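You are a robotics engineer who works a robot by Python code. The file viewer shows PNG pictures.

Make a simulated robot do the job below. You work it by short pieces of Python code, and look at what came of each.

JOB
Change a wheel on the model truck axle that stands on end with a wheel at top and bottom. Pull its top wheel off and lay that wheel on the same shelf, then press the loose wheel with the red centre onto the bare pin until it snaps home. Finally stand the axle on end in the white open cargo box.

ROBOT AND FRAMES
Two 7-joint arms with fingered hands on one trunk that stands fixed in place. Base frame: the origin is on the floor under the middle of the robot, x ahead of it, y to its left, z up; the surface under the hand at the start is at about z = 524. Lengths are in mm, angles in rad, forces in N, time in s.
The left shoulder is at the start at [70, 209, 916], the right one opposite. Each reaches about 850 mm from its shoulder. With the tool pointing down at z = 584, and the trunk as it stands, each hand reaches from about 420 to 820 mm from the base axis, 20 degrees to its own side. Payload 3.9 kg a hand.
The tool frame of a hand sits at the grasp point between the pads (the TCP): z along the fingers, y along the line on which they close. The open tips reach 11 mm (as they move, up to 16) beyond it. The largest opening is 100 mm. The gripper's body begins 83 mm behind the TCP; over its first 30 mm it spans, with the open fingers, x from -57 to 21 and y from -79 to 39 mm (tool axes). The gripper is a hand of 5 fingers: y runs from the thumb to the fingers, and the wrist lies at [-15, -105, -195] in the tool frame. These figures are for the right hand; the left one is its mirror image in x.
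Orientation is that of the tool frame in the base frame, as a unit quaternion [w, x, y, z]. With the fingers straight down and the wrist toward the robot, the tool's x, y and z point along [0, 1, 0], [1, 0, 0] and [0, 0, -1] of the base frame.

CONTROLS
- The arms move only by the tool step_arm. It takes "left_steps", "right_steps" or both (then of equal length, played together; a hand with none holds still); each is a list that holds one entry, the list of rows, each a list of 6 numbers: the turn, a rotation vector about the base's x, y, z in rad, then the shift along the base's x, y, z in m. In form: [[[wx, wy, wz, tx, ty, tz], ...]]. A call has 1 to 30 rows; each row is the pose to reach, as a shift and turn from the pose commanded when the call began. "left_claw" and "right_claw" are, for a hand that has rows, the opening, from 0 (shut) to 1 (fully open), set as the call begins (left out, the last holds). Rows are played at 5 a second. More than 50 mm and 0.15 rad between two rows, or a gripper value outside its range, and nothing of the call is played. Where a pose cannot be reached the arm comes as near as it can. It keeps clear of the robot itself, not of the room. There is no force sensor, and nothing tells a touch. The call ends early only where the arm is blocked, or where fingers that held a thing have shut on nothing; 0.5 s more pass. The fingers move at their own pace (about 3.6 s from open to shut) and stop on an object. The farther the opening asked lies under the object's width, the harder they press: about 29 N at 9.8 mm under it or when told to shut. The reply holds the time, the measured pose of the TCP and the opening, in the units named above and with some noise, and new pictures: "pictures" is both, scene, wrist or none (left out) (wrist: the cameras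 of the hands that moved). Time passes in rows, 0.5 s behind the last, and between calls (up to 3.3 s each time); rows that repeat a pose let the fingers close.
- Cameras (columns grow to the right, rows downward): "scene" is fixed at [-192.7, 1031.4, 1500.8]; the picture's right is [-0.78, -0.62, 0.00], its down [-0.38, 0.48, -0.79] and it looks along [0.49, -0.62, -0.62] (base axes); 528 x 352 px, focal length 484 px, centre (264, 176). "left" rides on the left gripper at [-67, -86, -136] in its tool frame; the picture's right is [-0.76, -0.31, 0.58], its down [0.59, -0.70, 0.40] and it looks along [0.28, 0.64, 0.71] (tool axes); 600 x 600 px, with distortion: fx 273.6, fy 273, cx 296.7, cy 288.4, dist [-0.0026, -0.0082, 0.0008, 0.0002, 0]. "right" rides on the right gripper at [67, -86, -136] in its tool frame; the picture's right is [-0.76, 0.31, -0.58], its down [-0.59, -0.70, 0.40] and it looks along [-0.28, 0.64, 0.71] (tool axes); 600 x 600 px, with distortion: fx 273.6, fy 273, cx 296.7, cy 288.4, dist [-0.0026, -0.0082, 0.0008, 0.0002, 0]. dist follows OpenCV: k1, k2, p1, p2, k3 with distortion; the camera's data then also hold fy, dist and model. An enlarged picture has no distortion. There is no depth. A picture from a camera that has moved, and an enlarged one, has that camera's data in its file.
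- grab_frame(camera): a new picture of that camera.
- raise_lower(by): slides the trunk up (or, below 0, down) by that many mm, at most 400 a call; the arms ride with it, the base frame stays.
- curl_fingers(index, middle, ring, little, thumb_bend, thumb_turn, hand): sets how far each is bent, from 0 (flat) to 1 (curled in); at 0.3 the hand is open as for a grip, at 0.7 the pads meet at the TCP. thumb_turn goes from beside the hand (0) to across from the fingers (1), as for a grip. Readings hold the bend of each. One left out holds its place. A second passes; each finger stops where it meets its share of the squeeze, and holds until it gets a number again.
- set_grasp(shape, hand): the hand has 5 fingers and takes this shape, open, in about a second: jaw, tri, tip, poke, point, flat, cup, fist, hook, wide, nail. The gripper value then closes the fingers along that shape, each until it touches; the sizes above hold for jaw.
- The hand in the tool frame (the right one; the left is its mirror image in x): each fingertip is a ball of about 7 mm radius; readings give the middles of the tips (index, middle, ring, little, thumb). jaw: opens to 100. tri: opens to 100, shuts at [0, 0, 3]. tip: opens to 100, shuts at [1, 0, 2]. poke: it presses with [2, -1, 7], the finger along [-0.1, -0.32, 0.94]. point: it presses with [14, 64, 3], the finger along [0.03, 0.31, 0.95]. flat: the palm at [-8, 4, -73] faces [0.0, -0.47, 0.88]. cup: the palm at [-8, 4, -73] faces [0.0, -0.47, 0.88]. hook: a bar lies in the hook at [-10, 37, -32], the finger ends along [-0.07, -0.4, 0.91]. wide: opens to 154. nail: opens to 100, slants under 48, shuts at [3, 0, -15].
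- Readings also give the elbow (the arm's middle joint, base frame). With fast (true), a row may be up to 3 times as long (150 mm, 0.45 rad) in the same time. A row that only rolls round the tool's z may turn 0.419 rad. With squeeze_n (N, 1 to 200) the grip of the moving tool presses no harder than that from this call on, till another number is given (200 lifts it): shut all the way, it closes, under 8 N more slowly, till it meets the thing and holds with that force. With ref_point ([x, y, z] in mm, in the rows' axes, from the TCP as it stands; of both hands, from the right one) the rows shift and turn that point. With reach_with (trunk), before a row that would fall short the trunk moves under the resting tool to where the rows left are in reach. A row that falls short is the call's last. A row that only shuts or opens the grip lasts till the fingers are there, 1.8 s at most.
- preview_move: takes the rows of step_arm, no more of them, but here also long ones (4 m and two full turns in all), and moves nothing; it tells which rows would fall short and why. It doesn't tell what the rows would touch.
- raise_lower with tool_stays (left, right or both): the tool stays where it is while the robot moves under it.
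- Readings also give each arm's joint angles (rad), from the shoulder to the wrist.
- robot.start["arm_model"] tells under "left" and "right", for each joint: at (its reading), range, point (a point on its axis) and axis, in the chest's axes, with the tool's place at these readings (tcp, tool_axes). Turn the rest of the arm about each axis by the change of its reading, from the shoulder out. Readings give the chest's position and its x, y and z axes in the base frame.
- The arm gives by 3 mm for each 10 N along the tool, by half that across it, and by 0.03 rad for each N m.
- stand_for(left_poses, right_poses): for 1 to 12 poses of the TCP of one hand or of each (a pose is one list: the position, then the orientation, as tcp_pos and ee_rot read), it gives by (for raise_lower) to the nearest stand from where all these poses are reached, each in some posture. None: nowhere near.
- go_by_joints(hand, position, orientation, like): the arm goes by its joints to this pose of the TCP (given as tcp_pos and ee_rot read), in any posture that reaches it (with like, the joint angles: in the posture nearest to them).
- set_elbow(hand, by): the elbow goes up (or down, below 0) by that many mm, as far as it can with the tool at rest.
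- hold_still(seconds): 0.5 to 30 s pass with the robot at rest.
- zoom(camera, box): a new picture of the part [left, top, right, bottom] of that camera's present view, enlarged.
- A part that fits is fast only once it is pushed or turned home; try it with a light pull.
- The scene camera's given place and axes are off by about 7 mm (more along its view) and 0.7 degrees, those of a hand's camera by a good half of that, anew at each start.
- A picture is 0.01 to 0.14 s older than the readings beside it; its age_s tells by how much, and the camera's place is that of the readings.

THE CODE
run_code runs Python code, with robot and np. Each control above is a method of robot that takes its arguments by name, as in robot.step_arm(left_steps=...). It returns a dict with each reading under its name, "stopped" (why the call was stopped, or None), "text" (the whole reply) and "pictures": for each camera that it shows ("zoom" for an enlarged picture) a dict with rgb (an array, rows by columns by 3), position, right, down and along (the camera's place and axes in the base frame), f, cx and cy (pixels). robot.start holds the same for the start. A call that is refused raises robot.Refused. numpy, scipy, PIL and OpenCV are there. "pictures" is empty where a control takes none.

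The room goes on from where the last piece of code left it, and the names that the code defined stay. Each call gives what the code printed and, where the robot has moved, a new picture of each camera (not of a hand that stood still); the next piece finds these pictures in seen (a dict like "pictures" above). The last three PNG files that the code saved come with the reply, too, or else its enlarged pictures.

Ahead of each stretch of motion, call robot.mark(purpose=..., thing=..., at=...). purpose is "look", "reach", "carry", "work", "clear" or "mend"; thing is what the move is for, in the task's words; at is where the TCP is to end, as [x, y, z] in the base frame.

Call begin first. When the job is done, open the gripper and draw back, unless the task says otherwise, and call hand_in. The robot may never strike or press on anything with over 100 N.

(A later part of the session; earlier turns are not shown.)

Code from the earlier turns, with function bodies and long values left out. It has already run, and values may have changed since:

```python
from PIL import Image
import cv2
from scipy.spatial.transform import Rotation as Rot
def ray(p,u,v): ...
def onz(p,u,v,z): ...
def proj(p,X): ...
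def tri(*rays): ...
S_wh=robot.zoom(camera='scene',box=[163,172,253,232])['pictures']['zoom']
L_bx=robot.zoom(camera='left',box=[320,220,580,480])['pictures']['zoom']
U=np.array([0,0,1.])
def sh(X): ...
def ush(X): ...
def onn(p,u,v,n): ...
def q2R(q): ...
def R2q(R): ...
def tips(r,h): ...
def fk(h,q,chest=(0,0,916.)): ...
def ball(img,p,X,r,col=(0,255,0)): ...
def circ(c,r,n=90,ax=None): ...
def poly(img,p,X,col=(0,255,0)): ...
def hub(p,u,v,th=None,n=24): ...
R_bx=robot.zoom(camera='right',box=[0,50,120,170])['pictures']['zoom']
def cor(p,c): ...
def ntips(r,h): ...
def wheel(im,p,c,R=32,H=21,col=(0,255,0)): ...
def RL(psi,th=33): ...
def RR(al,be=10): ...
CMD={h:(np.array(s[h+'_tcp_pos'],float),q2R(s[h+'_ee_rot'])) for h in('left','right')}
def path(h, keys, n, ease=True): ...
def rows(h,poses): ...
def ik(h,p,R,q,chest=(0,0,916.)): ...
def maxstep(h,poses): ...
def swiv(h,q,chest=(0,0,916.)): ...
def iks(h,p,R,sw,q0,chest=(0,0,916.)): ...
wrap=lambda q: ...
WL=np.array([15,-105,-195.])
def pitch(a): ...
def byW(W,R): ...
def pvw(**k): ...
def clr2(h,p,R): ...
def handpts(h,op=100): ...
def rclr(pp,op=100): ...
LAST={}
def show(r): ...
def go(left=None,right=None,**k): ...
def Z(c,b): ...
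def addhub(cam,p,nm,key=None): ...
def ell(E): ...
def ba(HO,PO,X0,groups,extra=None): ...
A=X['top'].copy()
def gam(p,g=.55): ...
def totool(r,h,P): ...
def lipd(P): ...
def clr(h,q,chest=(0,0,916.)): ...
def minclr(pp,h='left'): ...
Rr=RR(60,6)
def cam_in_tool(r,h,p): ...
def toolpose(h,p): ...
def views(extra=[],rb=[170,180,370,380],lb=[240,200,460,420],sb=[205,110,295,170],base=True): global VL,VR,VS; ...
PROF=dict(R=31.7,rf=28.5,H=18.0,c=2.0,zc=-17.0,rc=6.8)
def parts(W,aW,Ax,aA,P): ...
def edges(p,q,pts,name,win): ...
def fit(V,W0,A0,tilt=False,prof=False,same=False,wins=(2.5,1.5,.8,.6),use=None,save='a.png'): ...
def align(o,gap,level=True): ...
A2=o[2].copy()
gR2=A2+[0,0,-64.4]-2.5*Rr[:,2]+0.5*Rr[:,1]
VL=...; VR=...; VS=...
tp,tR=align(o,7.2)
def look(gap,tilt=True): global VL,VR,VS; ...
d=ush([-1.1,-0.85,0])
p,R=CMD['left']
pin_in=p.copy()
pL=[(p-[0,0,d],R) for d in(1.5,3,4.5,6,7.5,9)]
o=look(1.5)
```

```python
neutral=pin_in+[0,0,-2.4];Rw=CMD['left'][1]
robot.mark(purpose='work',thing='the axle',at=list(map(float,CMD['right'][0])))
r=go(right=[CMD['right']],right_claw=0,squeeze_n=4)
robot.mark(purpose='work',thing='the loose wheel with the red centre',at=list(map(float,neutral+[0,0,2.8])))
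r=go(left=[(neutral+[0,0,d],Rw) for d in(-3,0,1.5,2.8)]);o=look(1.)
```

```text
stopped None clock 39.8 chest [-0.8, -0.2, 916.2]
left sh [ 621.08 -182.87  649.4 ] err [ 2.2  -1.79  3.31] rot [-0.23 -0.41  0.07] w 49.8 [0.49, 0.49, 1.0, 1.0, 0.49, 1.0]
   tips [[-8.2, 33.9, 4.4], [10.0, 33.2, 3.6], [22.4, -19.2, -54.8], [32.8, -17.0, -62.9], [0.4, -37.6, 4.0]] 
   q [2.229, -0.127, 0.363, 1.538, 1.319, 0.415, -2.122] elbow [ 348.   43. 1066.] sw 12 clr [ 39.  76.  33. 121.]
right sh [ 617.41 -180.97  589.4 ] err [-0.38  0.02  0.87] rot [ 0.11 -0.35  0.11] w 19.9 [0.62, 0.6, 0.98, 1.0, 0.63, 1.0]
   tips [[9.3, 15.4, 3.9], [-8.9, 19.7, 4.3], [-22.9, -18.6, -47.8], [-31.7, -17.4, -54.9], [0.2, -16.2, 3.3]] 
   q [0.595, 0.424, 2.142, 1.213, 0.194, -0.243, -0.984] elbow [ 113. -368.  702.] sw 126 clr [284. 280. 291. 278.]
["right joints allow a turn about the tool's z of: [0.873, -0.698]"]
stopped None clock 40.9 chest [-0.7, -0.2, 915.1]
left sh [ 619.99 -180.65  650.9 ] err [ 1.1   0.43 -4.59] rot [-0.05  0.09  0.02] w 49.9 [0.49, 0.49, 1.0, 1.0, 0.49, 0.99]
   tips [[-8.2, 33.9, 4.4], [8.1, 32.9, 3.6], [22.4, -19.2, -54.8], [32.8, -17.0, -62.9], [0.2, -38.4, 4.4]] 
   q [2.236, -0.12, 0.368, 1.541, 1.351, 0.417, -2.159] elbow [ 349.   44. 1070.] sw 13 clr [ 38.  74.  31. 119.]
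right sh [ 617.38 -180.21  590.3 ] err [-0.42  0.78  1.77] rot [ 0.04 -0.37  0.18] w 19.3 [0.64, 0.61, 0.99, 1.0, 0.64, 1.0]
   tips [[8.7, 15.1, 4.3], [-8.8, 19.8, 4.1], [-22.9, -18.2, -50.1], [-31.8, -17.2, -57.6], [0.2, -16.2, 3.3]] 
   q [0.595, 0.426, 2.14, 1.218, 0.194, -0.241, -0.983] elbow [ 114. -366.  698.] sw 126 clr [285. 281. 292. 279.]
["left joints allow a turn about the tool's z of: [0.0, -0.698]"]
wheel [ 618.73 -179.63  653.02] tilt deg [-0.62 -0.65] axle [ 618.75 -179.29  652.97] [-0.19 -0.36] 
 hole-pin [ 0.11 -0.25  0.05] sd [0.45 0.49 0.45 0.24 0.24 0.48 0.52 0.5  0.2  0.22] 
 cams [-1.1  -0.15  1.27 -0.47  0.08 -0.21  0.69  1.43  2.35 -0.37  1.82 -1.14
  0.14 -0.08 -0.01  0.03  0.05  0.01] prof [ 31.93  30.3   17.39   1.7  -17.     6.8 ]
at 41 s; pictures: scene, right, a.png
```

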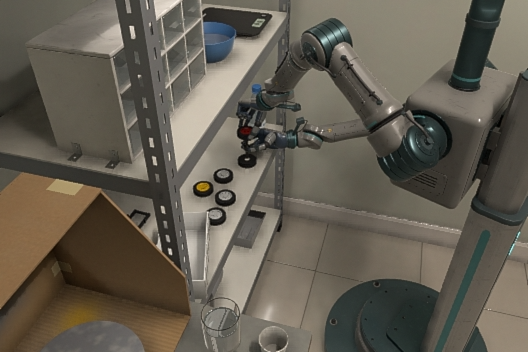

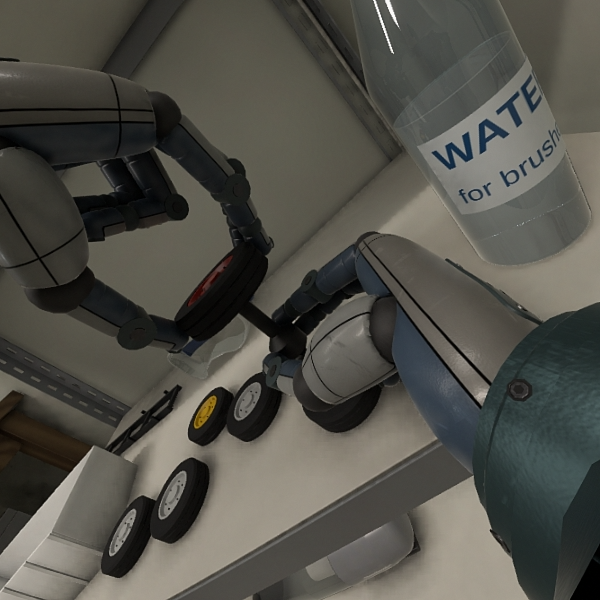

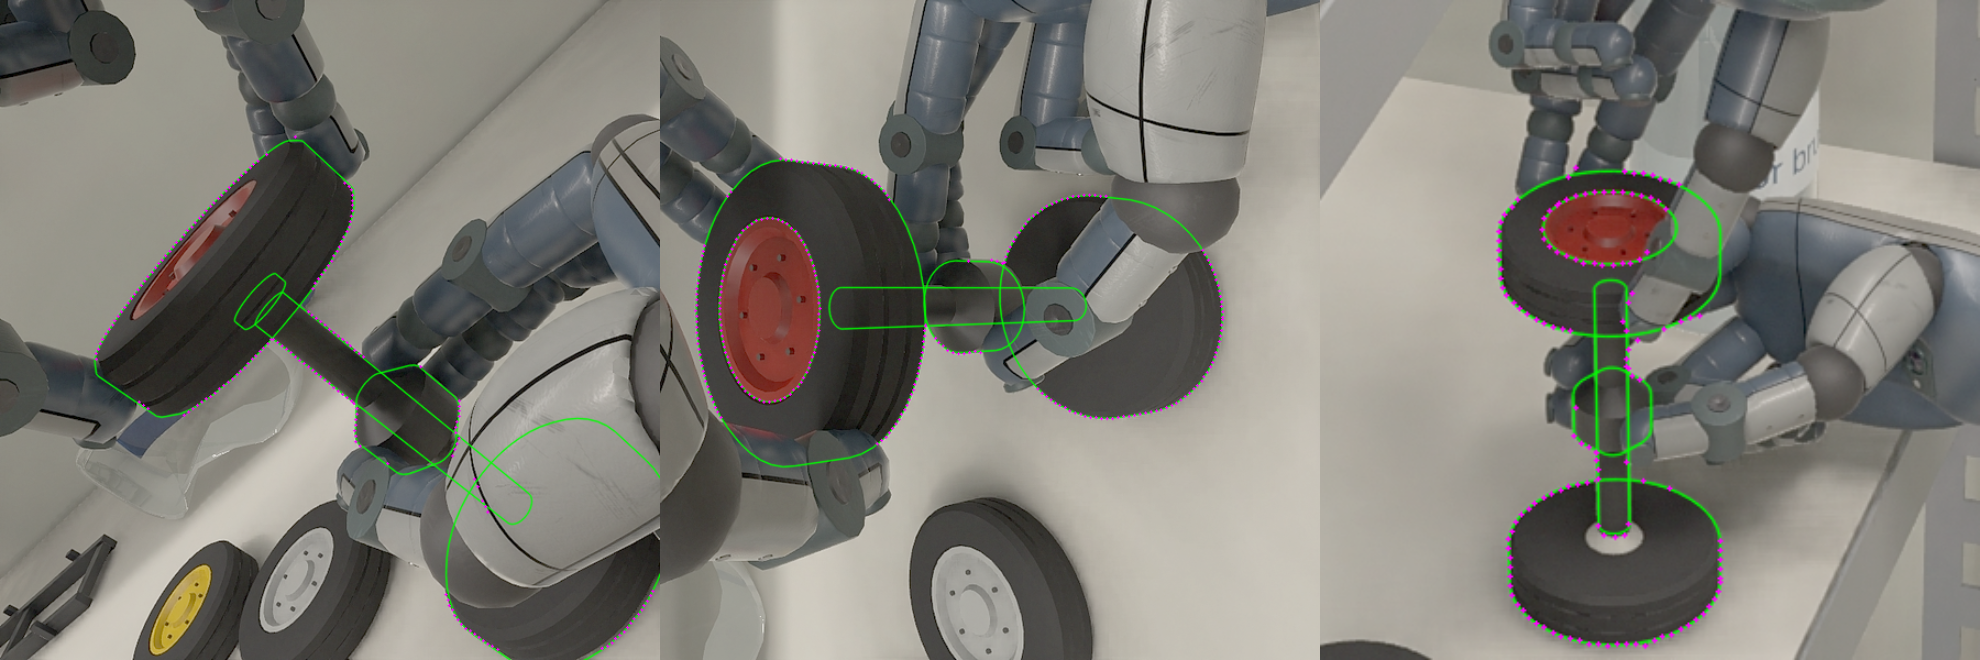

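```python
SB=Z('scene',[120,195,300,315]);RB=Z('right',[0,420,180,600])
qL=cor(L_bx,'left')
c1,e=tri(ray(cor(S_wh,'scene'),265,234),ray(qL,328,260));print(sh(c1),e)
q=cor(R_bx,'right');b4=onz(q,148,368,524);o_,d_=ray(q,108,147);k=((b4-o_)[:2]@d_[:2])/(d_[:2]@d_[:2]);print(sh(b4),sh(o_+k*d_))
zt=594
Cs=np.array([onz(qL,*uv,zt) for uv in[(328,260),(139,509),(32,392)]]);Cs=np.vstack([Cs,Cs[0]+Cs[2]-Cs[1]]);print(sh(Cs))
o_,d_=ray(qL,66,402);k=((Cs[2]-o_)[:2]@d_[:2])/(d_[:2]@d_[:2]);print('floor',sh(o_+k*d_))
ims=[]
for c,p in(('left',L_bx),('right',RB),('scene',SB)):
    im=gam(p,.8);q=cor(p,c)
    for dz in(0,-70): poly(im,q,np.vstack([Cs,Cs[:1]])+[0,0,dz])
    poly(im,q,circ(ush([612,322,527]),32),(255,0,0))
    ims.append(cv2.resize(im[:,60:412] if c=='scene' else im,(660,660)))
Image.fromarray(np.hstack(ims)).save('a.png')
```

```text
[616.57 148.92 592.63] [np.float64(0.5354346677943739), np.float64(0.5354346677941427)]
[731.71 194.78 524.  ] [731.38 195.08 594.15]
[[616.72 149.13 594.  ]
 [529.59 370.42 594.  ]
 [646.71 414.84 594.  ]
 [733.85 193.54 594.  ]]
floor [645.97 415.44 523.01]
at 41 s; pictures: a.png
```

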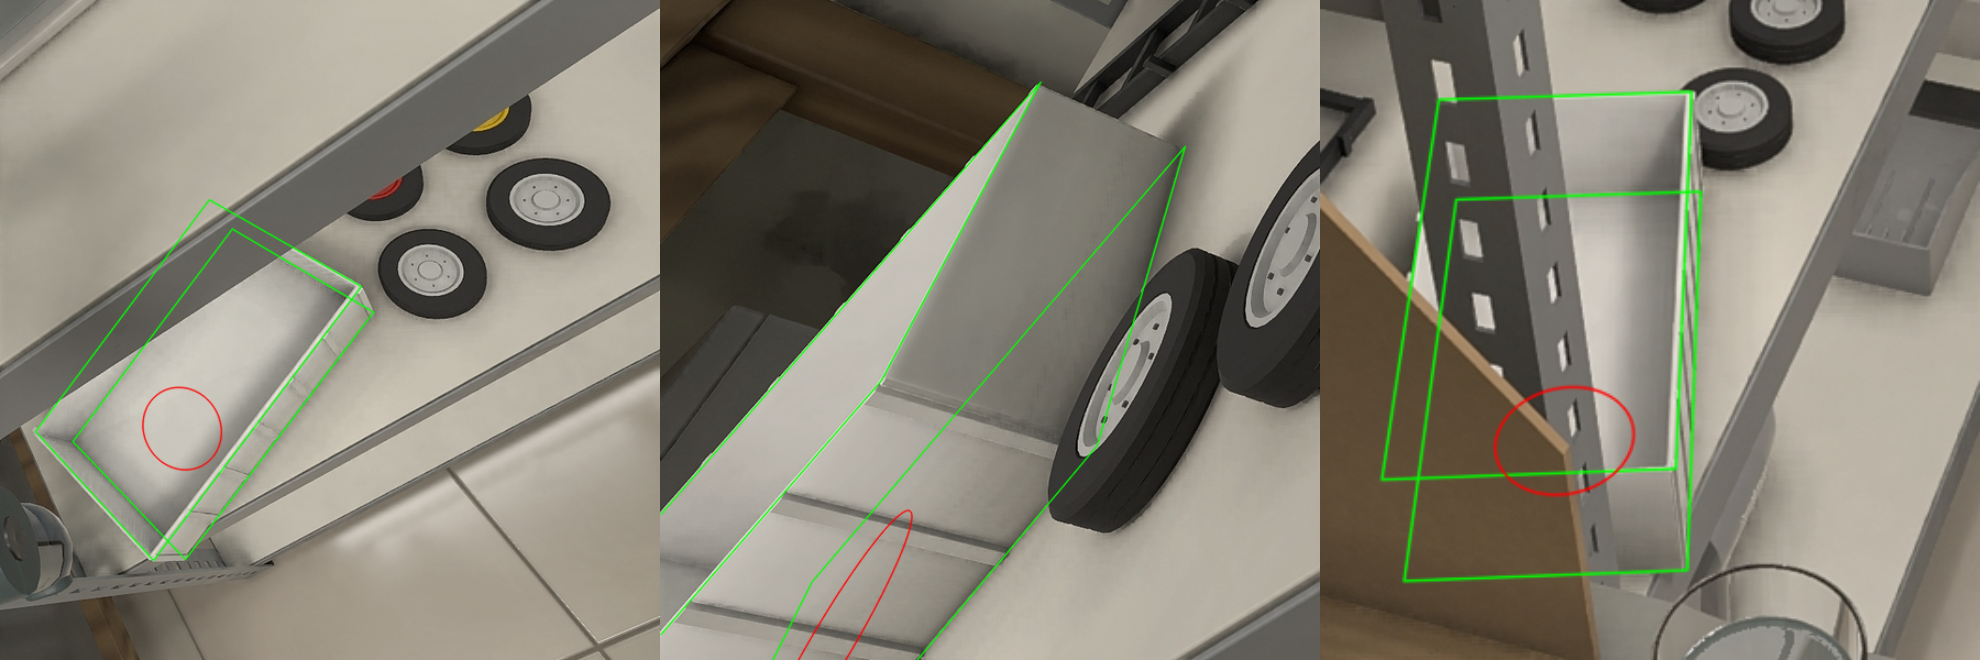

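```python
Wt=o[0].copy();Bt=Wt-[0,0,129.]
tcp_now=np.r_[CMD['left'][0][:2],651.3]
boff=Rw.T@(Bt-tcp_now)   # axle foot in the tool frame
def byfoot(f,yaw,lean):
    R=pitch(-lean)@Rot.from_euler('z',yaw,degrees=True).as_matrix()@Rw
    return ush(f)-R@boff,R
def footclr(pp):
    o_=[]
    for p,R in pp:
        a=R@Rw.T@U;f=p+R@boff
        P=np.vstack([circ(f,32,24,a),circ(f+17*a,32,24,a),circ(f+64*a,12,12,a)])
        Wl=np.vstack([np.linspace(Cs[i],Cs[(i+1)%4],60) for i in range(4)])
        dxy=np.linalg.norm(P[:,None,:2]-Wl[None,:,:2],axis=2).min(1)
        o_.append(np.hypot(np.maximum(dxy-4,0),np.maximum(P[:,2]-594,0)).min())
    return np.round(o_)
for tgt,lean in[((600,332),8),((606,316),10),((615,295),13)]:
    n_,t_=tgt
    keys=[(0.12,*byfoot([612,-170,555],0,0)),(0.38,*byfoot([560,40,600],8,lean*.5)),(0.55,*byfoot([572,215,612],15,lean)),(0.7,*byfoot([n_,t_,611],17,lean)),(0.9,*byfoot([n_,t_,555],17,1)),(1,*byfoot([n_,t_,536],17,0))]
    pL=path('left',keys,30);print(tgt,pvw(left=pL),minclr(pL),maxstep('left',pL),footclr(pL).min(),np.min([clr2('left',*x) for x in pL],0))
    qq=LAST['left_joint angles'];ee=[]
    for p,R in pL:
        qq,e=ik('left',p,R,qq);ee.append(np.r_[qq,e])
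    print(np.max(ee,0),np.min(ee,0))
```

```text
(600, 332) ['every row is in reach'] [16. 23. 20. 34.] (np.float64(45.491832800496965), 0.03445253268709986) 13.0 [12. 23. 33.]
[ 2.97  0.49  0.39  2.46  1.41  0.54 -0.15  0.11] [ 2.26 -0.11 -0.8   1.56 -1.23  0.35 -2.22  0.  ]
(606, 316) ['every row is in reach'] [16. 26. 20. 35.] (np.float64(46.13705451144165), 0.03675831116565013) 12.0 [12. 26. 35.]
[ 2.97  0.51  0.39  2.5   1.41  0.58 -0.28  0.09] [ 2.26 -0.11 -0.76  1.56 -1.06  0.29 -2.22  0.  ]
(615, 295) ['left hand would fall short: row 15, 16 (row 15: joint 1, 4 at its end (1 is at the shoulder); short by 45.0 mm and 0.035 rad; another posture of the arm reaches the last pose; with reach_with the robot looks for a place from which the rows are in reach)'] [16. 28. 20. 37.] (np.float64(47.38465434493827), 0.040815232621897284) 11.0 [10. 28. 37.]
[ 2.97  0.52  0.39  2.51  1.41  0.66 -0.46  0.06] [ 2.26 -0.11 -0.71  1.56 -0.84  0.24 -2.22  0.  ]
at 41 s; pictures: scene
```

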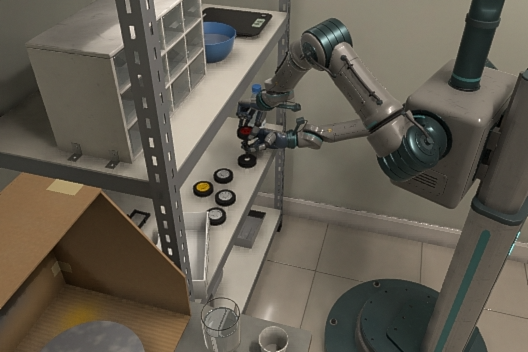

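```python
def detail(pL,chest=None):
    chest=chest or LAST['chest position'];qq=LAST['left_joint angles'];fc=footclr(pL)
    for (p,R),c in zip(pL,fc):
        qq,e=ik('left',p,R,qq,chest);print(sh(p+R@boff).round(),sh(p+R@WL).round(),qq,round(e,2),clr('left',qq,chest).round(),c)
n_,t_=602,326
keys=[(0.12,*byfoot([600,-150,550],0,1)),(0.36,*byfoot([588,45,598],6,6)),(0.53,*byfoot([596,205,616],14,9)),(0.7,*byfoot([n_,t_,613],17,9)),(0.9,*byfoot([n_,t_,555],17,1.5)),(1,*byfoot([n_,t_,536],17,0))]
pL=path('left',keys,30);print(pvw(left=pL),maxstep('left',pL));detail(pL)
```

```text
['every row is in reach'] (np.float64(41.314930956143705), 0.036513117024167194)
[ 616. -178.  531.] [ 500. -143.  845.] [ 2.27 -0.12  0.37  1.57  1.34  0.42 -2.15] 0.0 [ 33.  67.  32. 112.] 291.0
[ 612. -174.  535.] [ 496. -140.  848.] [ 2.29 -0.11  0.37  1.6   1.32  0.42 -2.12] 0.0 [ 31.  64.  33. 108.] 287.0
[ 609. -168.  540.] [ 491. -134.  852.] [ 2.32 -0.11  0.37  1.64  1.29  0.42 -2.08] 0.0 [ 30.  61.  34. 104.] 281.0
[ 605. -160.  545.] [ 486. -125.  857.] [ 2.35 -0.09  0.37  1.69  1.24  0.42 -2.04] 0.0 [30. 57. 36. 99.] 273.0
[ 600. -150.  550.] [ 480. -116.  862.] [ 2.39 -0.08  0.36  1.74  1.19  0.42 -1.99] 0.0 [32. 54. 39. 93.] 264.0
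[ 596. -136.  556.] [ 472. -103.  867.] [ 2.43 -0.05  0.36  1.81  1.11  0.44 -1.92] 0.0 [38. 52. 45. 87.] 249.0
[ 593. -114.  564.] [464. -83. 872.] [ 2.48 -0.01  0.35  1.89  1.02  0.46 -1.85] 0.0 [45. 49. 50. 80.] 228.0
[591. -85. 571.] [457. -56. 878.] [ 2.53  0.06  0.33  1.98  0.91  0.49 -1.79] 0.0 [52. 46. 55. 72.] 200.0
[589. -52. 579.] [451. -24. 885.] [ 2.59  0.14  0.29  2.08  0.8   0.51 -1.76] 0.0 [58. 43. 60. 64.] 167.0
[588. -15. 587.] [446.  11. 890.] [ 2.66  0.23  0.23  2.17  0.7   0.53 -1.74] 0.0 [63. 41. 64. 57.] 131.0
[588.  23. 594.] [441.  46. 895.] [ 2.74  0.31  0.14  2.24  0.61  0.54 -1.73] 0.0 [67. 39. 68. 50.] 93.0
[588.  59. 600.] [436.  80. 899.] [ 2.81  0.39  0.05  2.3   0.53  0.54 -1.74] 0.0 [71. 39. 72. 44.] 59.0
[589.  98. 606.] [433. 115. 903.] [ 2.9   0.46 -0.07  2.34  0.46  0.53 -1.75] 0.0 [73. 37. 74. 39.] 26.0
[591. 139. 611.] [431. 152. 906.] [ 2.97  0.46 -0.21  2.37  0.33  0.47 -1.64] 0.04 [75. 40. 75. 43.] 19.0
[594. 179. 615.] [429. 188. 908.] [ 2.97  0.35 -0.36  2.38 -0.02  0.4  -1.23] 0.09 [73. 44. 78. 49.] 20.0
[596. 215. 616.] [429. 220. 907.] [ 2.97  0.28 -0.48  2.36 -0.4   0.4  -0.84] 0.05 [65. 39. 80. 41.] 19.0
[598. 253. 616.] [430. 256. 907.] [ 2.97  0.26 -0.6   2.33 -0.76  0.43 -0.54] 0.01 [61. 32. 78. 33.] 17.0
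[600. 289. 615.] [432. 291. 906.] [ 2.97  0.29 -0.7   2.28 -0.99  0.46 -0.38] 0.0 [58. 29. 76. 31.] 16.0
[601. 316. 614.] [434. 316. 905.] [ 2.97  0.32 -0.77  2.24 -1.12  0.47 -0.3 ] 0.0 [56. 28. 75. 32.] 19.0
[602. 326. 613.] [435. 325. 904.] [ 2.97  0.34 -0.79  2.22 -1.15  0.47 -0.28] 0.0 [54. 27. 73. 33.] 21.0
[601. 327. 607.] [441. 327. 902.] [ 2.96  0.36 -0.78  2.19 -1.17  0.43 -0.24] 0.0 [48. 25. 67. 38.] 17.0
[601. 328. 596.] [449. 327. 895.] [ 2.93  0.38 -0.76  2.17 -1.17  0.41 -0.23] 0.0 [41. 26. 60. 48.] 15.0
[602. 327. 583.] [456. 326. 886.] [ 2.89  0.41 -0.74  2.14 -1.16  0.39 -0.22] 0.0 [35. 31. 53. 61.] 15.0
[602. 327. 571.] [464. 326. 877.] [ 2.84  0.43 -0.72  2.11 -1.15  0.38 -0.22] 0.0 [30. 38. 48. 73.] 15.0
[603. 326. 560.] [470. 325. 869.] [ 2.81  0.45 -0.7   2.08 -1.15  0.37 -0.21] 0.0 [27. 44. 45. 83.] 15.0
[602. 326. 553.] [475. 325. 864.] [ 2.79  0.47 -0.68  2.06 -1.15  0.35 -0.2 ] 0.0 [26. 49. 43. 90.] 15.0
[602. 326. 547.] [477. 325. 859.] [ 2.77  0.47 -0.67  2.05 -1.15  0.35 -0.2 ] 0.0 [27. 53. 44. 96.] 15.0
[602. 326. 543.] [479. 325. 855.] [ 2.76  0.48 -0.67  2.04 -1.14  0.35 -0.2 ] 0.0 [ 28.  57.  44. 101.] 15.0
[602. 326. 539.] [481. 325. 852.] [ 2.74  0.49 -0.66  2.03 -1.14  0.35 -0.2 ] 0.0 [ 29.  60.  44. 104.] 15.0
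[602. 326. 536.] [482. 325. 850.] [ 2.73  0.49 -0.66  2.03 -1.14  0.35 -0.2 ] 0.0 [ 29.  62.  45. 108.] 15.0
at 41 s; pictures: scene
```

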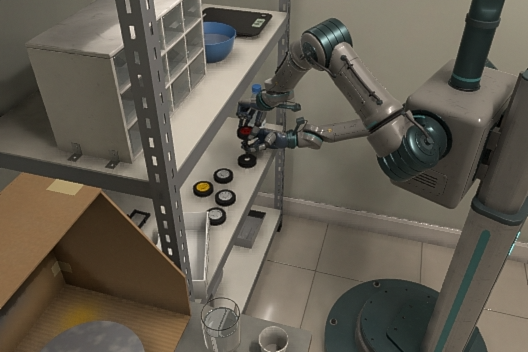

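```python
A_old=A.copy();A=np.r_[A2[:2],A[2]]
out=ush([500,-240,615])
pR=path('right',[(0.3,gR2-30*Rr[:,2]-4*Rr[:,1],Rr),(0.6,ush([565,-225,598]),Rr),(1,out,RR(50,10))],10)
ok=pvw(right=pR);c=np.array(rclr(pR,55));print(ok,c.min(0))
if ok==['every row is in reach'] and c[:,0].min()>15:
    robot.mark(purpose='clear',thing='the axle',at=list(map(float,out)))
    r=go(right=[CMD['right']],right_claw=0.55)
    if r['right_gripper_width']>45: r=go(right=pR)
    VR=Z('right',[160,170,380,390]);VL=Z('left',[255,235,485,465]);VS=Z('scene',[205,110,295,170])
    o=fit([('right',VR),('left',VL),('scene',VS)],A2+[0,0,2.5],A2+[0,0,2.5],tilt=True)
```

```text
['every row is in reach'] [24 22  7]
stopped None clock 43.0 chest [-0.7, -0.2, 915.1]
left sh [ 620.9  -181.63  653.7 ] err [ 2.02 -0.55 -1.79] rot [-0.08  0.09  0.11] w 49.9 [0.49, 0.49, 1.0, 1.0, 0.49, 1.0]
   tips [[-10.0, 33.4, 4.4], [8.1, 32.9, 3.6], [22.4, -19.2, -54.8], [32.8, -17.0, -62.9], [-0.1, -38.2, 4.4]] 
   q [2.243, -0.119, 0.37, 1.545, 1.365, 0.422, -2.175] elbow [ 349.   44. 1069.] sw 13 clr [ 36.  71.  31. 117.]
right sh [ 617.27 -182.52  588.3 ] err [-0.53 -1.52 -0.23] rot [-0.02 -0.22  0.17] w 55.8 [0.48, 0.48, 0.93, 0.96, 0.47, 1.0]
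   tips [[8.4, 35.1, 4.2], [-8.3, 34.1, 3.9], [-24.7, -15.6, -41.1], [-32.7, -15.8, -48.1], [0.6, -34.4, 2.0]] 
   q [0.593, 0.428, 2.142, 1.222, 0.194, -0.237, -0.984] elbow [ 116. -366.  697.] sw 126 clr [284. 281. 292. 278.]
["right joints allow a turn about the tool's z of: [0.873, -0.873]"]
stopped None clock 45.5 chest [0.4, -0.8, 916.3]
left sh [ 620.97 -181.44  653.4 ] err [ 2.09 -0.37 -2.09] rot [-0.08  0.09  0.11] w 50.1 [0.48, 0.49, 1.0, 1.0, 0.5, 0.99]
   tips [[-9.2, 34.4, 4.0], [8.1, 32.9, 3.6], [22.4, -19.2, -54.8], [32.8, -17.0, -62.9], [-2.4, -38.2, 4.1]] 
   q [2.241, -0.119, 0.37, 1.545, 1.361, 0.421, -2.171] elbow [ 349.   44. 1069.] sw 13 clr [ 35.  71.  30. 117.]
right sh [ 499.25 -239.83  616.7 ] err [-0.75  0.17  1.7 ] rot [-0.06 -0.07  0.09] w 55.5 [0.48, 0.48, 0.93, 0.96, 0.47, 1.0]
   tips [[8.4, 35.1, 4.2], [-8.3, 34.1, 3.9], [-24.7, -15.6, -41.1], [-32.7, -15.8, -48.1], [-0.5, -37.0, 3.2]] 
   q [0.061, 0.703, 2.552, 1.855, -0.187, 0.091, -0.923] elbow [ -32. -395.  687.] sw 131 clr [328. 300. 334. 258.]
["right joints allow a turn about the tool's z of: [5.236, 0.0]"]
wheel [ 617.85 -179.61  655.89] tilt deg [ 0.8  -0.43] axle [ 617.78 -179.72  655.67] [ 1.12 -0.43] 
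 hole-pin [0.18 0.11 0.22] sd [0.46 0.51 0.46 0.24 0.23 0.48 0.52 0.51 0.17 0.16] 
 cams [-2.06 -0.42  0.1  -1.41 -0.71 -0.8  -0.65  0.08  2.91 -0.04  1.38  0.78
  0.14  0.02  0.01 -0.01  0.05  0.01] prof [ 31.93  30.3   17.39   1.7  -17.     6.8 ]
at 45 s; pictures: scene, right, a.png
```

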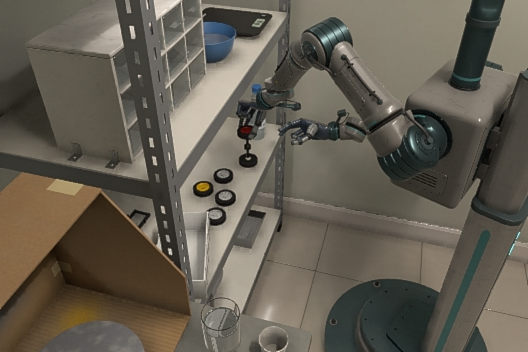

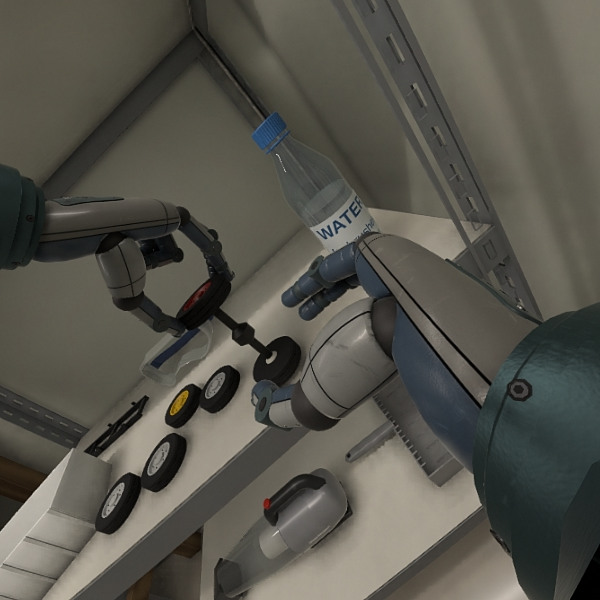

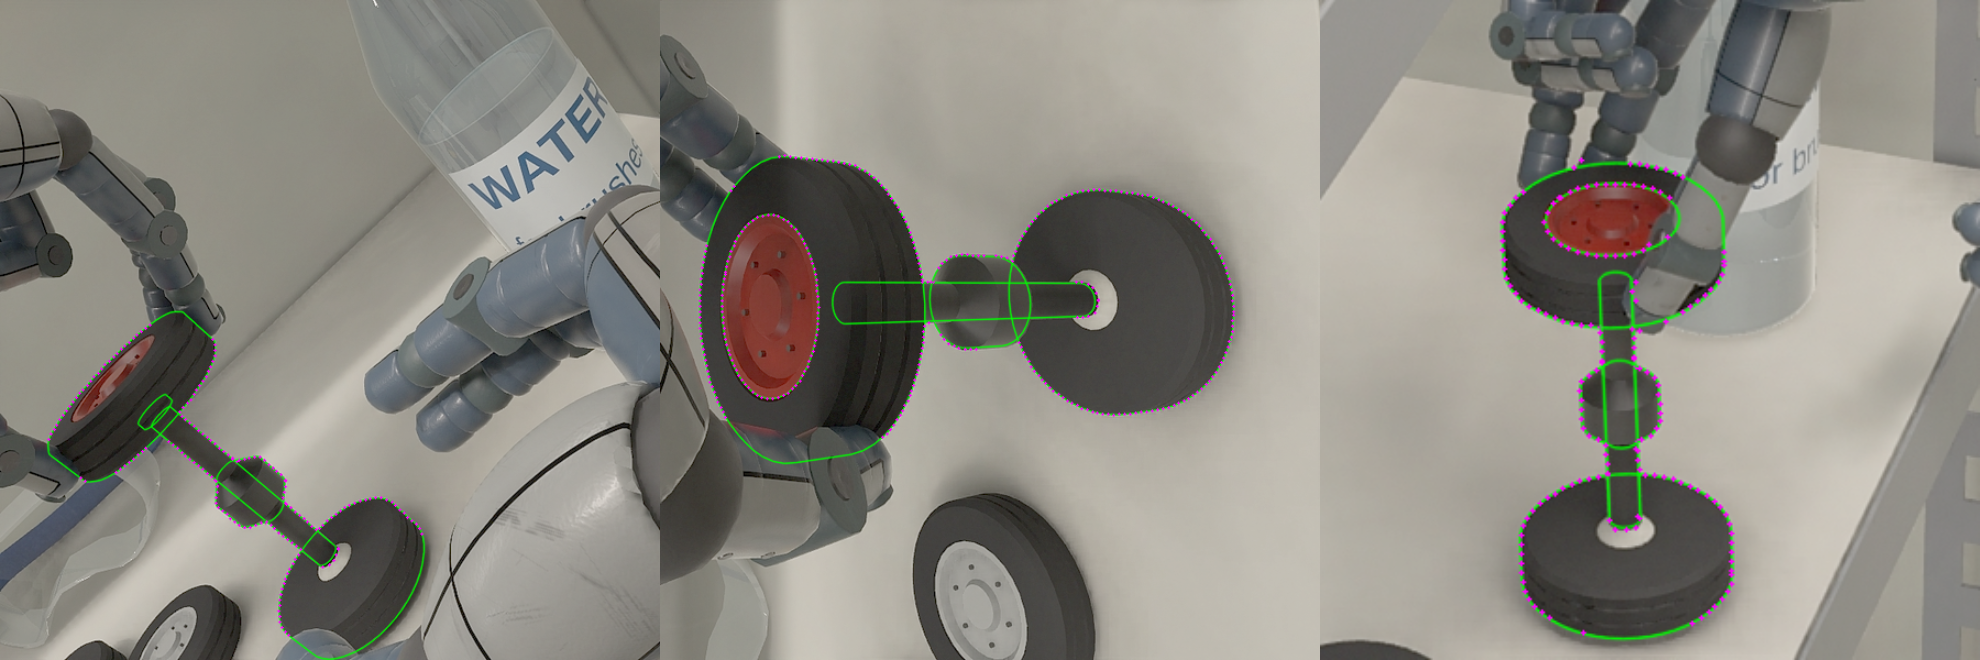

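```python
boff=Rw.T@(o[2]-129*o[3]-CMD['left'][0])
pL=path('left',[(0.3,*byfoot([598,-145,551],0,1.5)),(1,*byfoot([586,50,557],6,8))],11)
ok=pvw(left=pL);print(ok,minclr(pL),maxstep('left',pL),footclr(pL).min(),clr2('left',pL[-1][0]+[0,0,60],pL[-1][1]))
if ok==['every row is in reach'] and minclr(pL).min()>20:
    robot.mark(purpose='carry',thing='the axle',at=list(map(float,byfoot([602,326,526],17,1)[0])))
    r=go(left=pL)
    if not r['stopped'] and clr('left',r['left_joint angles'],np.array(r['chest position'])+[0,0,60]).min()>20:
        r=robot.raise_lower(by=60)
        for h in CMD: CMD[h]=(CMD[h][0]+[0,0,60],CMD[h][1])
        show(r)
        keys=[(0.28,*byfoot([596,205,616],14,9)),(0.52,*byfoot([602,326,613],17,9)),(0.85,*byfoot([602,326,555],17,2)),(1,*byfoot([602,326,533],17,1))]
        pL=path('left',keys,20);print(pvw(left=pL),maxstep('left',pL));detail(pL)
```

```text
['every row is in reach'] [27. 53. 31. 86.] (np.float64(32.245674791363214), 0.02501572985354111) 68.0 [64. 36. 26.]
stopped None clock 48.0 chest [0.2, -0.6, 916.4]
left sh [572.22  48.71 684.8 ] err [ 0.33  0.64 -0.28] rot [-0.06 -0.04 -0.04] w 49.5 [0.48, 0.48, 1.0, 1.0, 0.5, 1.0]
   tips [[-9.2, 34.4, 4.0], [8.1, 34.6, 3.9], [22.4, -19.2, -54.8], [32.8, -17.0, -62.9], [-0.4, -36.4, 4.9]] 
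   q [2.642, 0.407, 0.094, 2.297, 0.265, 0.716, -1.606] elbow [ 318.  222. 1139.] sw 24 clr [84. 76. 88. 87.]
right sh [ 499.3  -239.96  616.7 ] err [-0.7   0.04  1.7 ] rot [-0.14  0.    0.34] w 55.5 [0.48, 0.48, 0.93, 0.96, 0.47, 1.0]
   tips [[8.4, 35.1, 4.2], [-8.3, 34.1, 3.9], [-24.7, -15.6, -41.1], [-32.7, -15.8, -48.1], [-0.5, -37.0, 3.2]] 
   q [0.061, 0.703, 2.55, 1.854, -0.182, 0.087, -0.925] elbow [ -31. -396.  689.] sw 130 clr [329. 301. 335. 259.]
["left joints allow a turn about the tool's z of: [4.712, -5.934]"]
stopped None clock 49.4 chest [0.4, -0.2, 975.1]
left sh [571.96  48.6  743.6 ] err [ 0.07  0.52 -1.48] rot [-0.01  0.06  0.16] w 49.9 [0.48, 0.48, 1.0, 1.0, 0.5, 1.0]
   tips [[-9.2, 34.4, 4.0], [8.1, 34.6, 3.9], [22.4, -19.2, -54.8], [32.8, -17.0, -62.9], [-0.4, -36.4, 4.9]] 
   q [2.635, 0.412, 0.099, 2.295, 0.272, 0.723, -1.62] elbow [ 321.  224. 1196.] sw 24 clr [77. 38. 80. 30.]
right sh [ 500.29 -239.89  675.1 ] err [0.29 0.11 0.1 ] rot [-0.14  0.    0.34] w 55.5 [0.48, 0.48, 0.93, 0.96, 0.47, 1.0]
   tips [[8.4, 35.1, 4.2], [-8.3, 34.1, 3.9], [-24.7, -15.6, -41.1], [-32.7, -15.8, -48.1], [0.5, -34.8, 3.2]] 
   q [0.061, 0.703, 2.55, 1.85, -0.185, 0.086, -0.922] elbow [ -32. -396.  749.] sw 130 clr [292. 256. 296. 202.]
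['every row is in reach'] (np.float64(39.36207938804489), 0.027576879315965922)
[587.  67. 617.] [429.  86. 913.] [ 2.67  0.45  0.05  2.31  0.24  0.71 -1.62] 0.0 [76. 35. 79. 26.] 57.0
[588.  87. 617.] [430. 105. 913.] [ 2.71  0.49 -0.01  2.33  0.2   0.7  -1.62] 0.0 [76. 35. 78. 27.] 41.0
[590. 110. 617.] [430. 126. 912.] [ 2.75  0.54 -0.08  2.34  0.15  0.69 -1.62] 0.0 [75. 34. 77. 27.] 28.0
[592. 136. 617.] [430. 149. 911.] [ 2.8   0.59 -0.17  2.35  0.1   0.67 -1.62] 0.0 [75. 32. 76. 27.] 24.0
[593. 164. 616.] [431. 174. 910.] [ 2.86  0.63 -0.27  2.35  0.05  0.64 -1.62] 0.0 [74. 31. 75. 27.] 22.0
[595. 193. 616.] [432. 200. 910.] [ 2.93  0.68 -0.37  2.34  0.    0.61 -1.61] 0.0 [72. 30. 73. 28.] 20.0
[597. 226. 616.] [433. 230. 909.] [ 2.97  0.66 -0.48  2.32 -0.13  0.55 -1.48] 0.0 [69. 29. 72. 29.] 18.0
[599. 265. 615.] [435. 268. 908.] [ 2.97  0.61 -0.6   2.28 -0.41  0.49 -1.18] 0.0 [62. 27. 70. 29.] 16.0
[600. 302. 614.] [436. 303. 908.] [ 2.97  0.6  -0.7   2.23 -0.66  0.47 -0.94] 0.0 [56. 24. 69. 29.] 17.0
[602. 324. 613.] [438. 324. 907.] [ 2.97  0.61 -0.75  2.19 -0.78  0.46 -0.82] 0.0 [53. 23. 68. 30.] 21.0
[601. 327. 610.] [441. 326. 906.] [ 2.96  0.61 -0.75  2.17 -0.78  0.44 -0.81] 0.0 [49. 22. 64. 33.] 19.0
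[601. 328. 602.] [448. 327. 901.] [ 2.93  0.63 -0.73  2.14 -0.77  0.41 -0.8 ] 0.0 [44. 22. 57. 41.] 15.0
[602. 327. 590.] [456. 327. 892.] [ 2.88  0.65 -0.7   2.11 -0.76  0.4  -0.8 ] 0.0 [37. 26. 50. 53.] 15.0
[602. 327. 577.] [463. 326. 882.] [ 2.83  0.67 -0.67  2.08 -0.74  0.39 -0.8 ] 0.0 [34. 32. 44. 65.] 15.0
[603. 326. 565.] [469. 326. 873.] [ 2.78  0.69 -0.64  2.04 -0.73  0.38 -0.8 ] 0.0 [33. 39. 40. 77.] 15.0
[602. 326. 555.] [475. 325. 866.] [ 2.75  0.71 -0.61  2.02 -0.72  0.36 -0.79] 0.0 [34. 46. 38. 87.] 15.0
[602. 326. 548.] [477. 325. 860.] [ 2.72  0.72 -0.6   2.   -0.72  0.36 -0.8 ] 0.0 [37. 52. 39. 94.] 15.0
[602. 326. 542.] [478. 325. 854.] [ 2.7   0.73 -0.59  1.99 -0.71  0.37 -0.8 ] 0.0 [ 40.  57.  40. 100.] 15.0
[602. 326. 537.] [479. 325. 850.] [ 2.68  0.73 -0.58  1.98 -0.71  0.37 -0.8 ] 0.0 [ 41.  62.  42. 105.] 15.0
[602. 326. 533.] [480. 325. 846.] [ 2.66  0.74 -0.57  1.97 -0.71  0.37 -0.81] 0.0 [ 43.  65.  43. 109.] 15.0
at 50 s; pictures: scene, right, left
```

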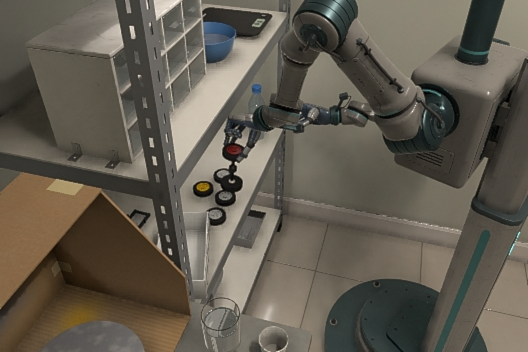

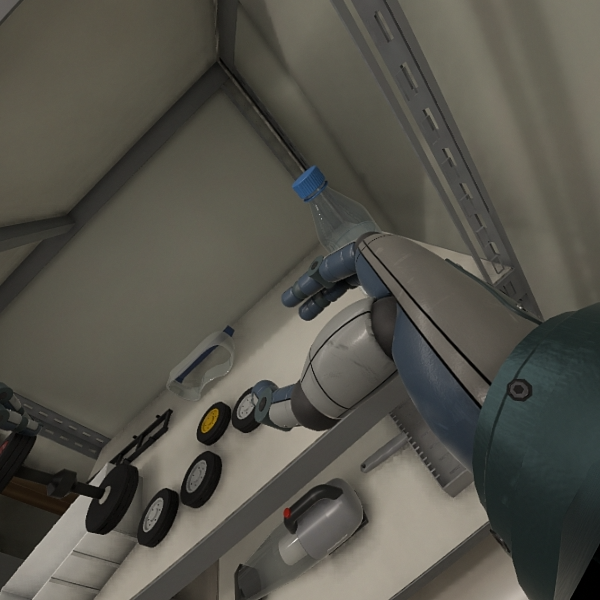

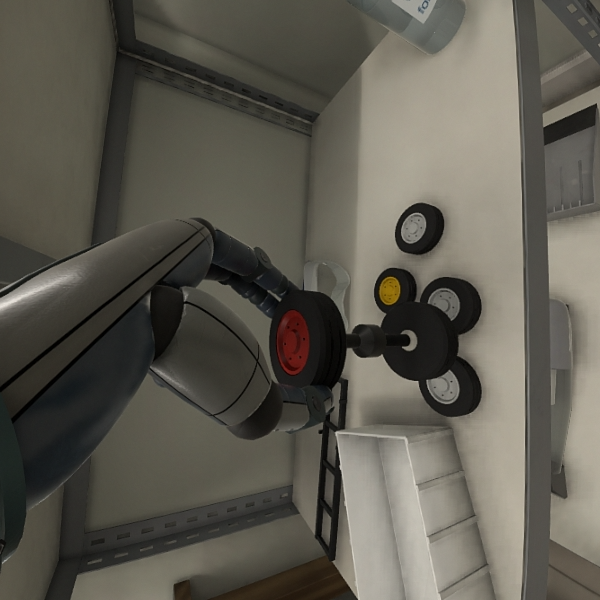

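```python
aH=Rw.T@o[3]
def pred():
    p,R=CMD['left'];a=R@aH;f=p+R@boff;return f,a
f,a=pred();VL=Z('left',[255,235,485,465]);q=cor(VL,'left');M=parts(f+129*a,a,f+129*a,a,PROF);im=gam(VL)
for k in('wheel','diff','bot'): cv2.polylines(im,[np.round(cv2.convexHull(proj(q,M[k]).astype(np.float32))).astype(np.int32)],True,(0,255,0),1)
Image.fromarray(im).save('b.png')
ne=len(edges(VL,q,M['bot'],'bot',12));print(ne)
if ne>40:
    r=go(left=pL)
    f,a=pred();VL=Z('left',[240,170,560,490]);VS=Z('scene',[130,195,250,305]);VR=Z('right',[0,420,180,600]);M=parts(f+129*a,a,f+129*a,a,PROF);ims=[]
    for c,p in(('right',VR),('left',VL),('scene',VS)):
        im=gam(p,.7);q=cor(p,c)
        for k in('wheel','diff','bot'): cv2.polylines(im,[np.round(cv2.convexHull(proj(q,M[k]).astype(np.float32))).astype(np.int32)],True,(0,255,0),1)
        poly(im,q,np.vstack([Cs,Cs[:1]]),(255,255,0))
        ims.append(cv2.resize(im[:,88:440] if c=='scene' else im,(660,660)))
    Image.fromarray(np.hstack(ims)).save('a.png')
```

```text
79
stopped None clock 53.9 chest [0.2, 0.0, 975.0]
left sh [604.47 324.96 659.7 ] err [ 0.56  0.12 -2.15] rot [-0.09 -0.21 -0.02] w 49.5 [0.48, 0.49, 1.0, 1.0, 0.5, 0.99]
   tips [[-9.2, 34.4, 4.0], [8.1, 34.6, 3.9], [22.4, -19.2, -54.8], [32.8, -17.0, -62.9], [-1.3, -36.8, 4.2]] 
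   q [2.595, 0.681, -0.569, 1.965, -0.813, 0.431, -0.67] elbow [ 329.  307. 1147.] sw 11 clr [ 46.  69.  44. 113.]
right sh [ 500.08 -239.6   675.8 ] err [0.08 0.4  0.8 ] rot [-0.14  0.    0.34] w 55.5 [0.48, 0.48, 0.93, 0.96, 0.47, 1.0]
   tips [[8.4, 35.1, 4.2], [-8.3, 34.1, 3.9], [-24.7, -15.6, -41.1], [-32.7, -15.8, -48.1], [-0.2, -36.0, 3.4]] 
   q [0.061, 0.703, 2.55, 1.854, -0.185, 0.087, -0.922] elbow [ -30. -396.  748.] sw 130 clr [292. 255. 296. 201.]
["left joints allow a turn about the tool's z of: [0.349, -6.283]"]
at 54 s; pictures: scene, left, b.png, a.png
```

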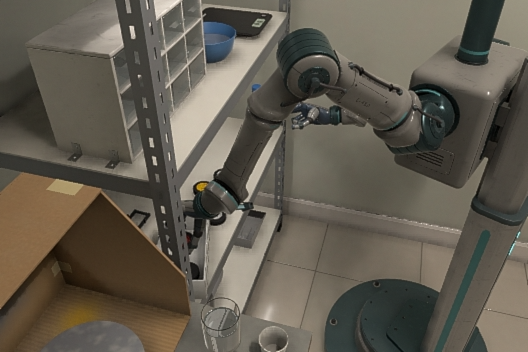

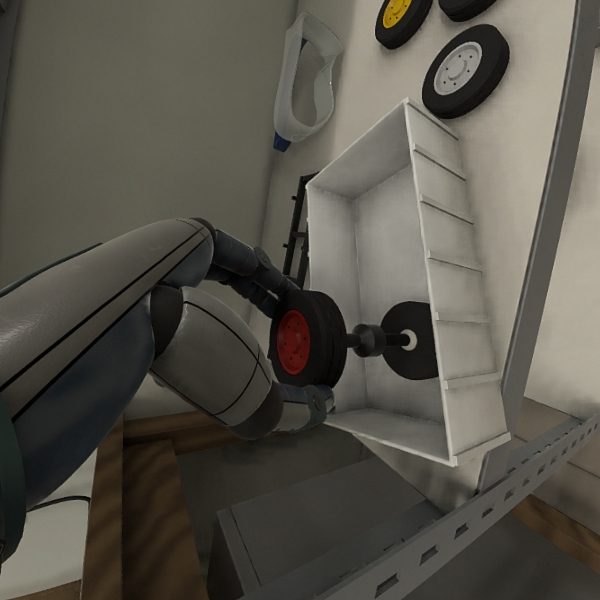

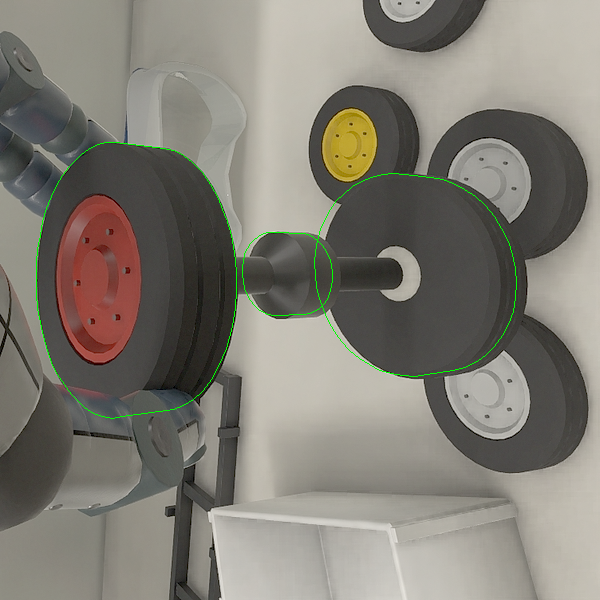

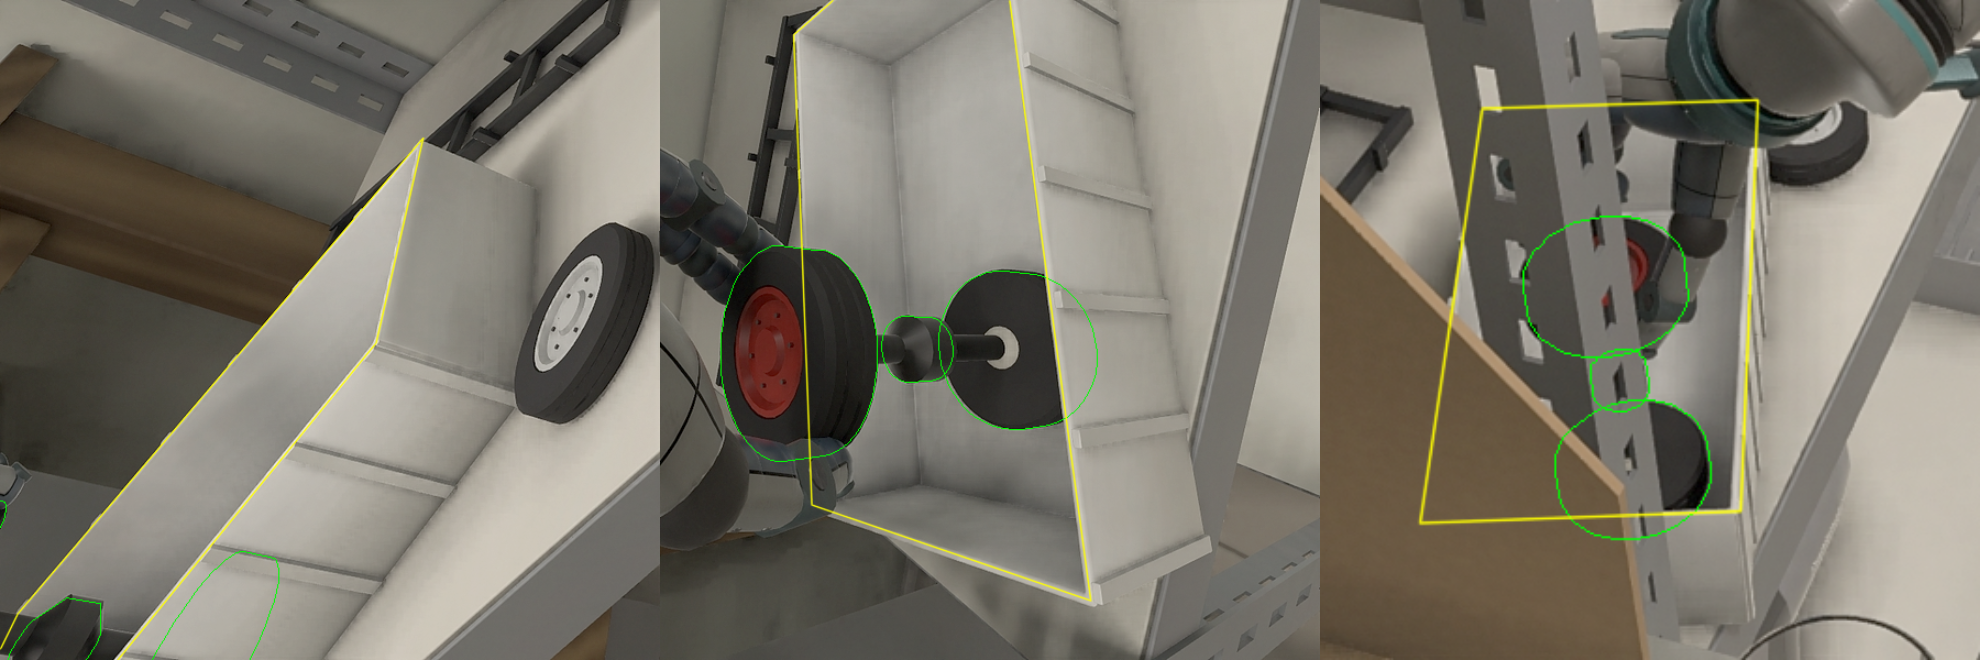

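```python
q=cor(VL,'left');cen=Cs.mean(0);e1=(Cs[1]-Cs[0])/np.linalg.norm(Cs[1]-Cs[0]);e2=(Cs[3]-Cs[0])/np.linalg.norm(Cs[3]-Cs[0])
zs=[]
for uv,c in(((209,59),Cs[3]+e1*1.5-e2*2),((236,441),Cs[2]-e1*1.5-e2*1.5)):
    o_,d_=ray(q,*uv);k=((c-o_)[:2]@d_[:2])/(d_[:2]@d_[:2]);zs.append((o_+k*d_)[2])
print(zs);zf=float(np.clip(np.mean(zs),525.5,528))
pL=path('left',[(1,*byfoot([602,326,zf-1.2],17,1.3))],4)
r=go(left=pL)
f,a=pred();VL=Z('left',[255,235,485,465]);VS=Z('scene',[145,220,235,280]);VR=Z('right',[0,500,100,600])
Ab=np.r_[f[:2],zf+129];A=np.r_[A[:2],Ab[2]]
ob=fit([('right',VR),('left',VL),('scene',VS)],Ab,Ab,tilt=True)
```

```text
[np.float64(525.074227082746), np.float64(526.5173993213491)]
stopped None clock 55.0 chest [-1.2, -1.3, 976.2]
left sh [604.21 325.69 655.3 ] err [0.98 0.85 1.84] rot [-0.07 -0.05  0.12] w 49.5 [0.48, 0.49, 1.0, 1.0, 0.5, 0.99]
   tips [[-9.2, 34.4, 4.0], [8.1, 34.6, 3.9], [22.4, -19.2, -54.8], [32.8, -17.0, -62.9], [-1.3, -36.8, 4.2]] 
   q [2.569, 0.681, -0.559, 1.96, -0.806, 0.452, -0.681] elbow [ 334.  306. 1139.] sw 10 clr [ 50.  74.  47. 117.]
right sh [ 499.53 -239.93  676.2 ] err [-0.47  0.07  1.2 ] rot [-0.05 -0.06  0.23] w 55.5 [0.48, 0.48, 0.93, 0.96, 0.47, 1.0]
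   tips [[8.4, 35.1, 4.2], [-8.3, 34.1, 3.9], [-24.7, -15.6, -41.1], [-32.7, -15.8, -48.1], [-0.2, -36.0, 3.4]] 
   q [0.061, 0.703, 2.55, 1.852, -0.185, 0.087, -0.922] elbow [ -30. -397.  749.] sw 130 clr [293. 256. 297. 201.]
["left joints allow a turn about the tool's z of: [0.349, -6.283]"]
wheel [602.19 326.43 658.24] tilt deg [0.32 0.02] axle [601.46 326.34 657.85] [ 0.15 -0.04] 
 hole-pin [0.67 0.07 0.38] sd [0.53 0.45 0.66 0.37 0.33 0.58 0.51 0.71 0.28 0.24] 
 cams [-0.23  0.28 -0.22 -1.17 -1.42  0.33 -0.5   0.92  2.18 -0.32 -0.43 -0.3
  0.08 -0.05  0.01  0.01  0.02 -0.  ] prof [ 31.93  30.3   17.39   1.7  -17.     6.8 ]
at 55 s; pictures: scene, left, a.png
```

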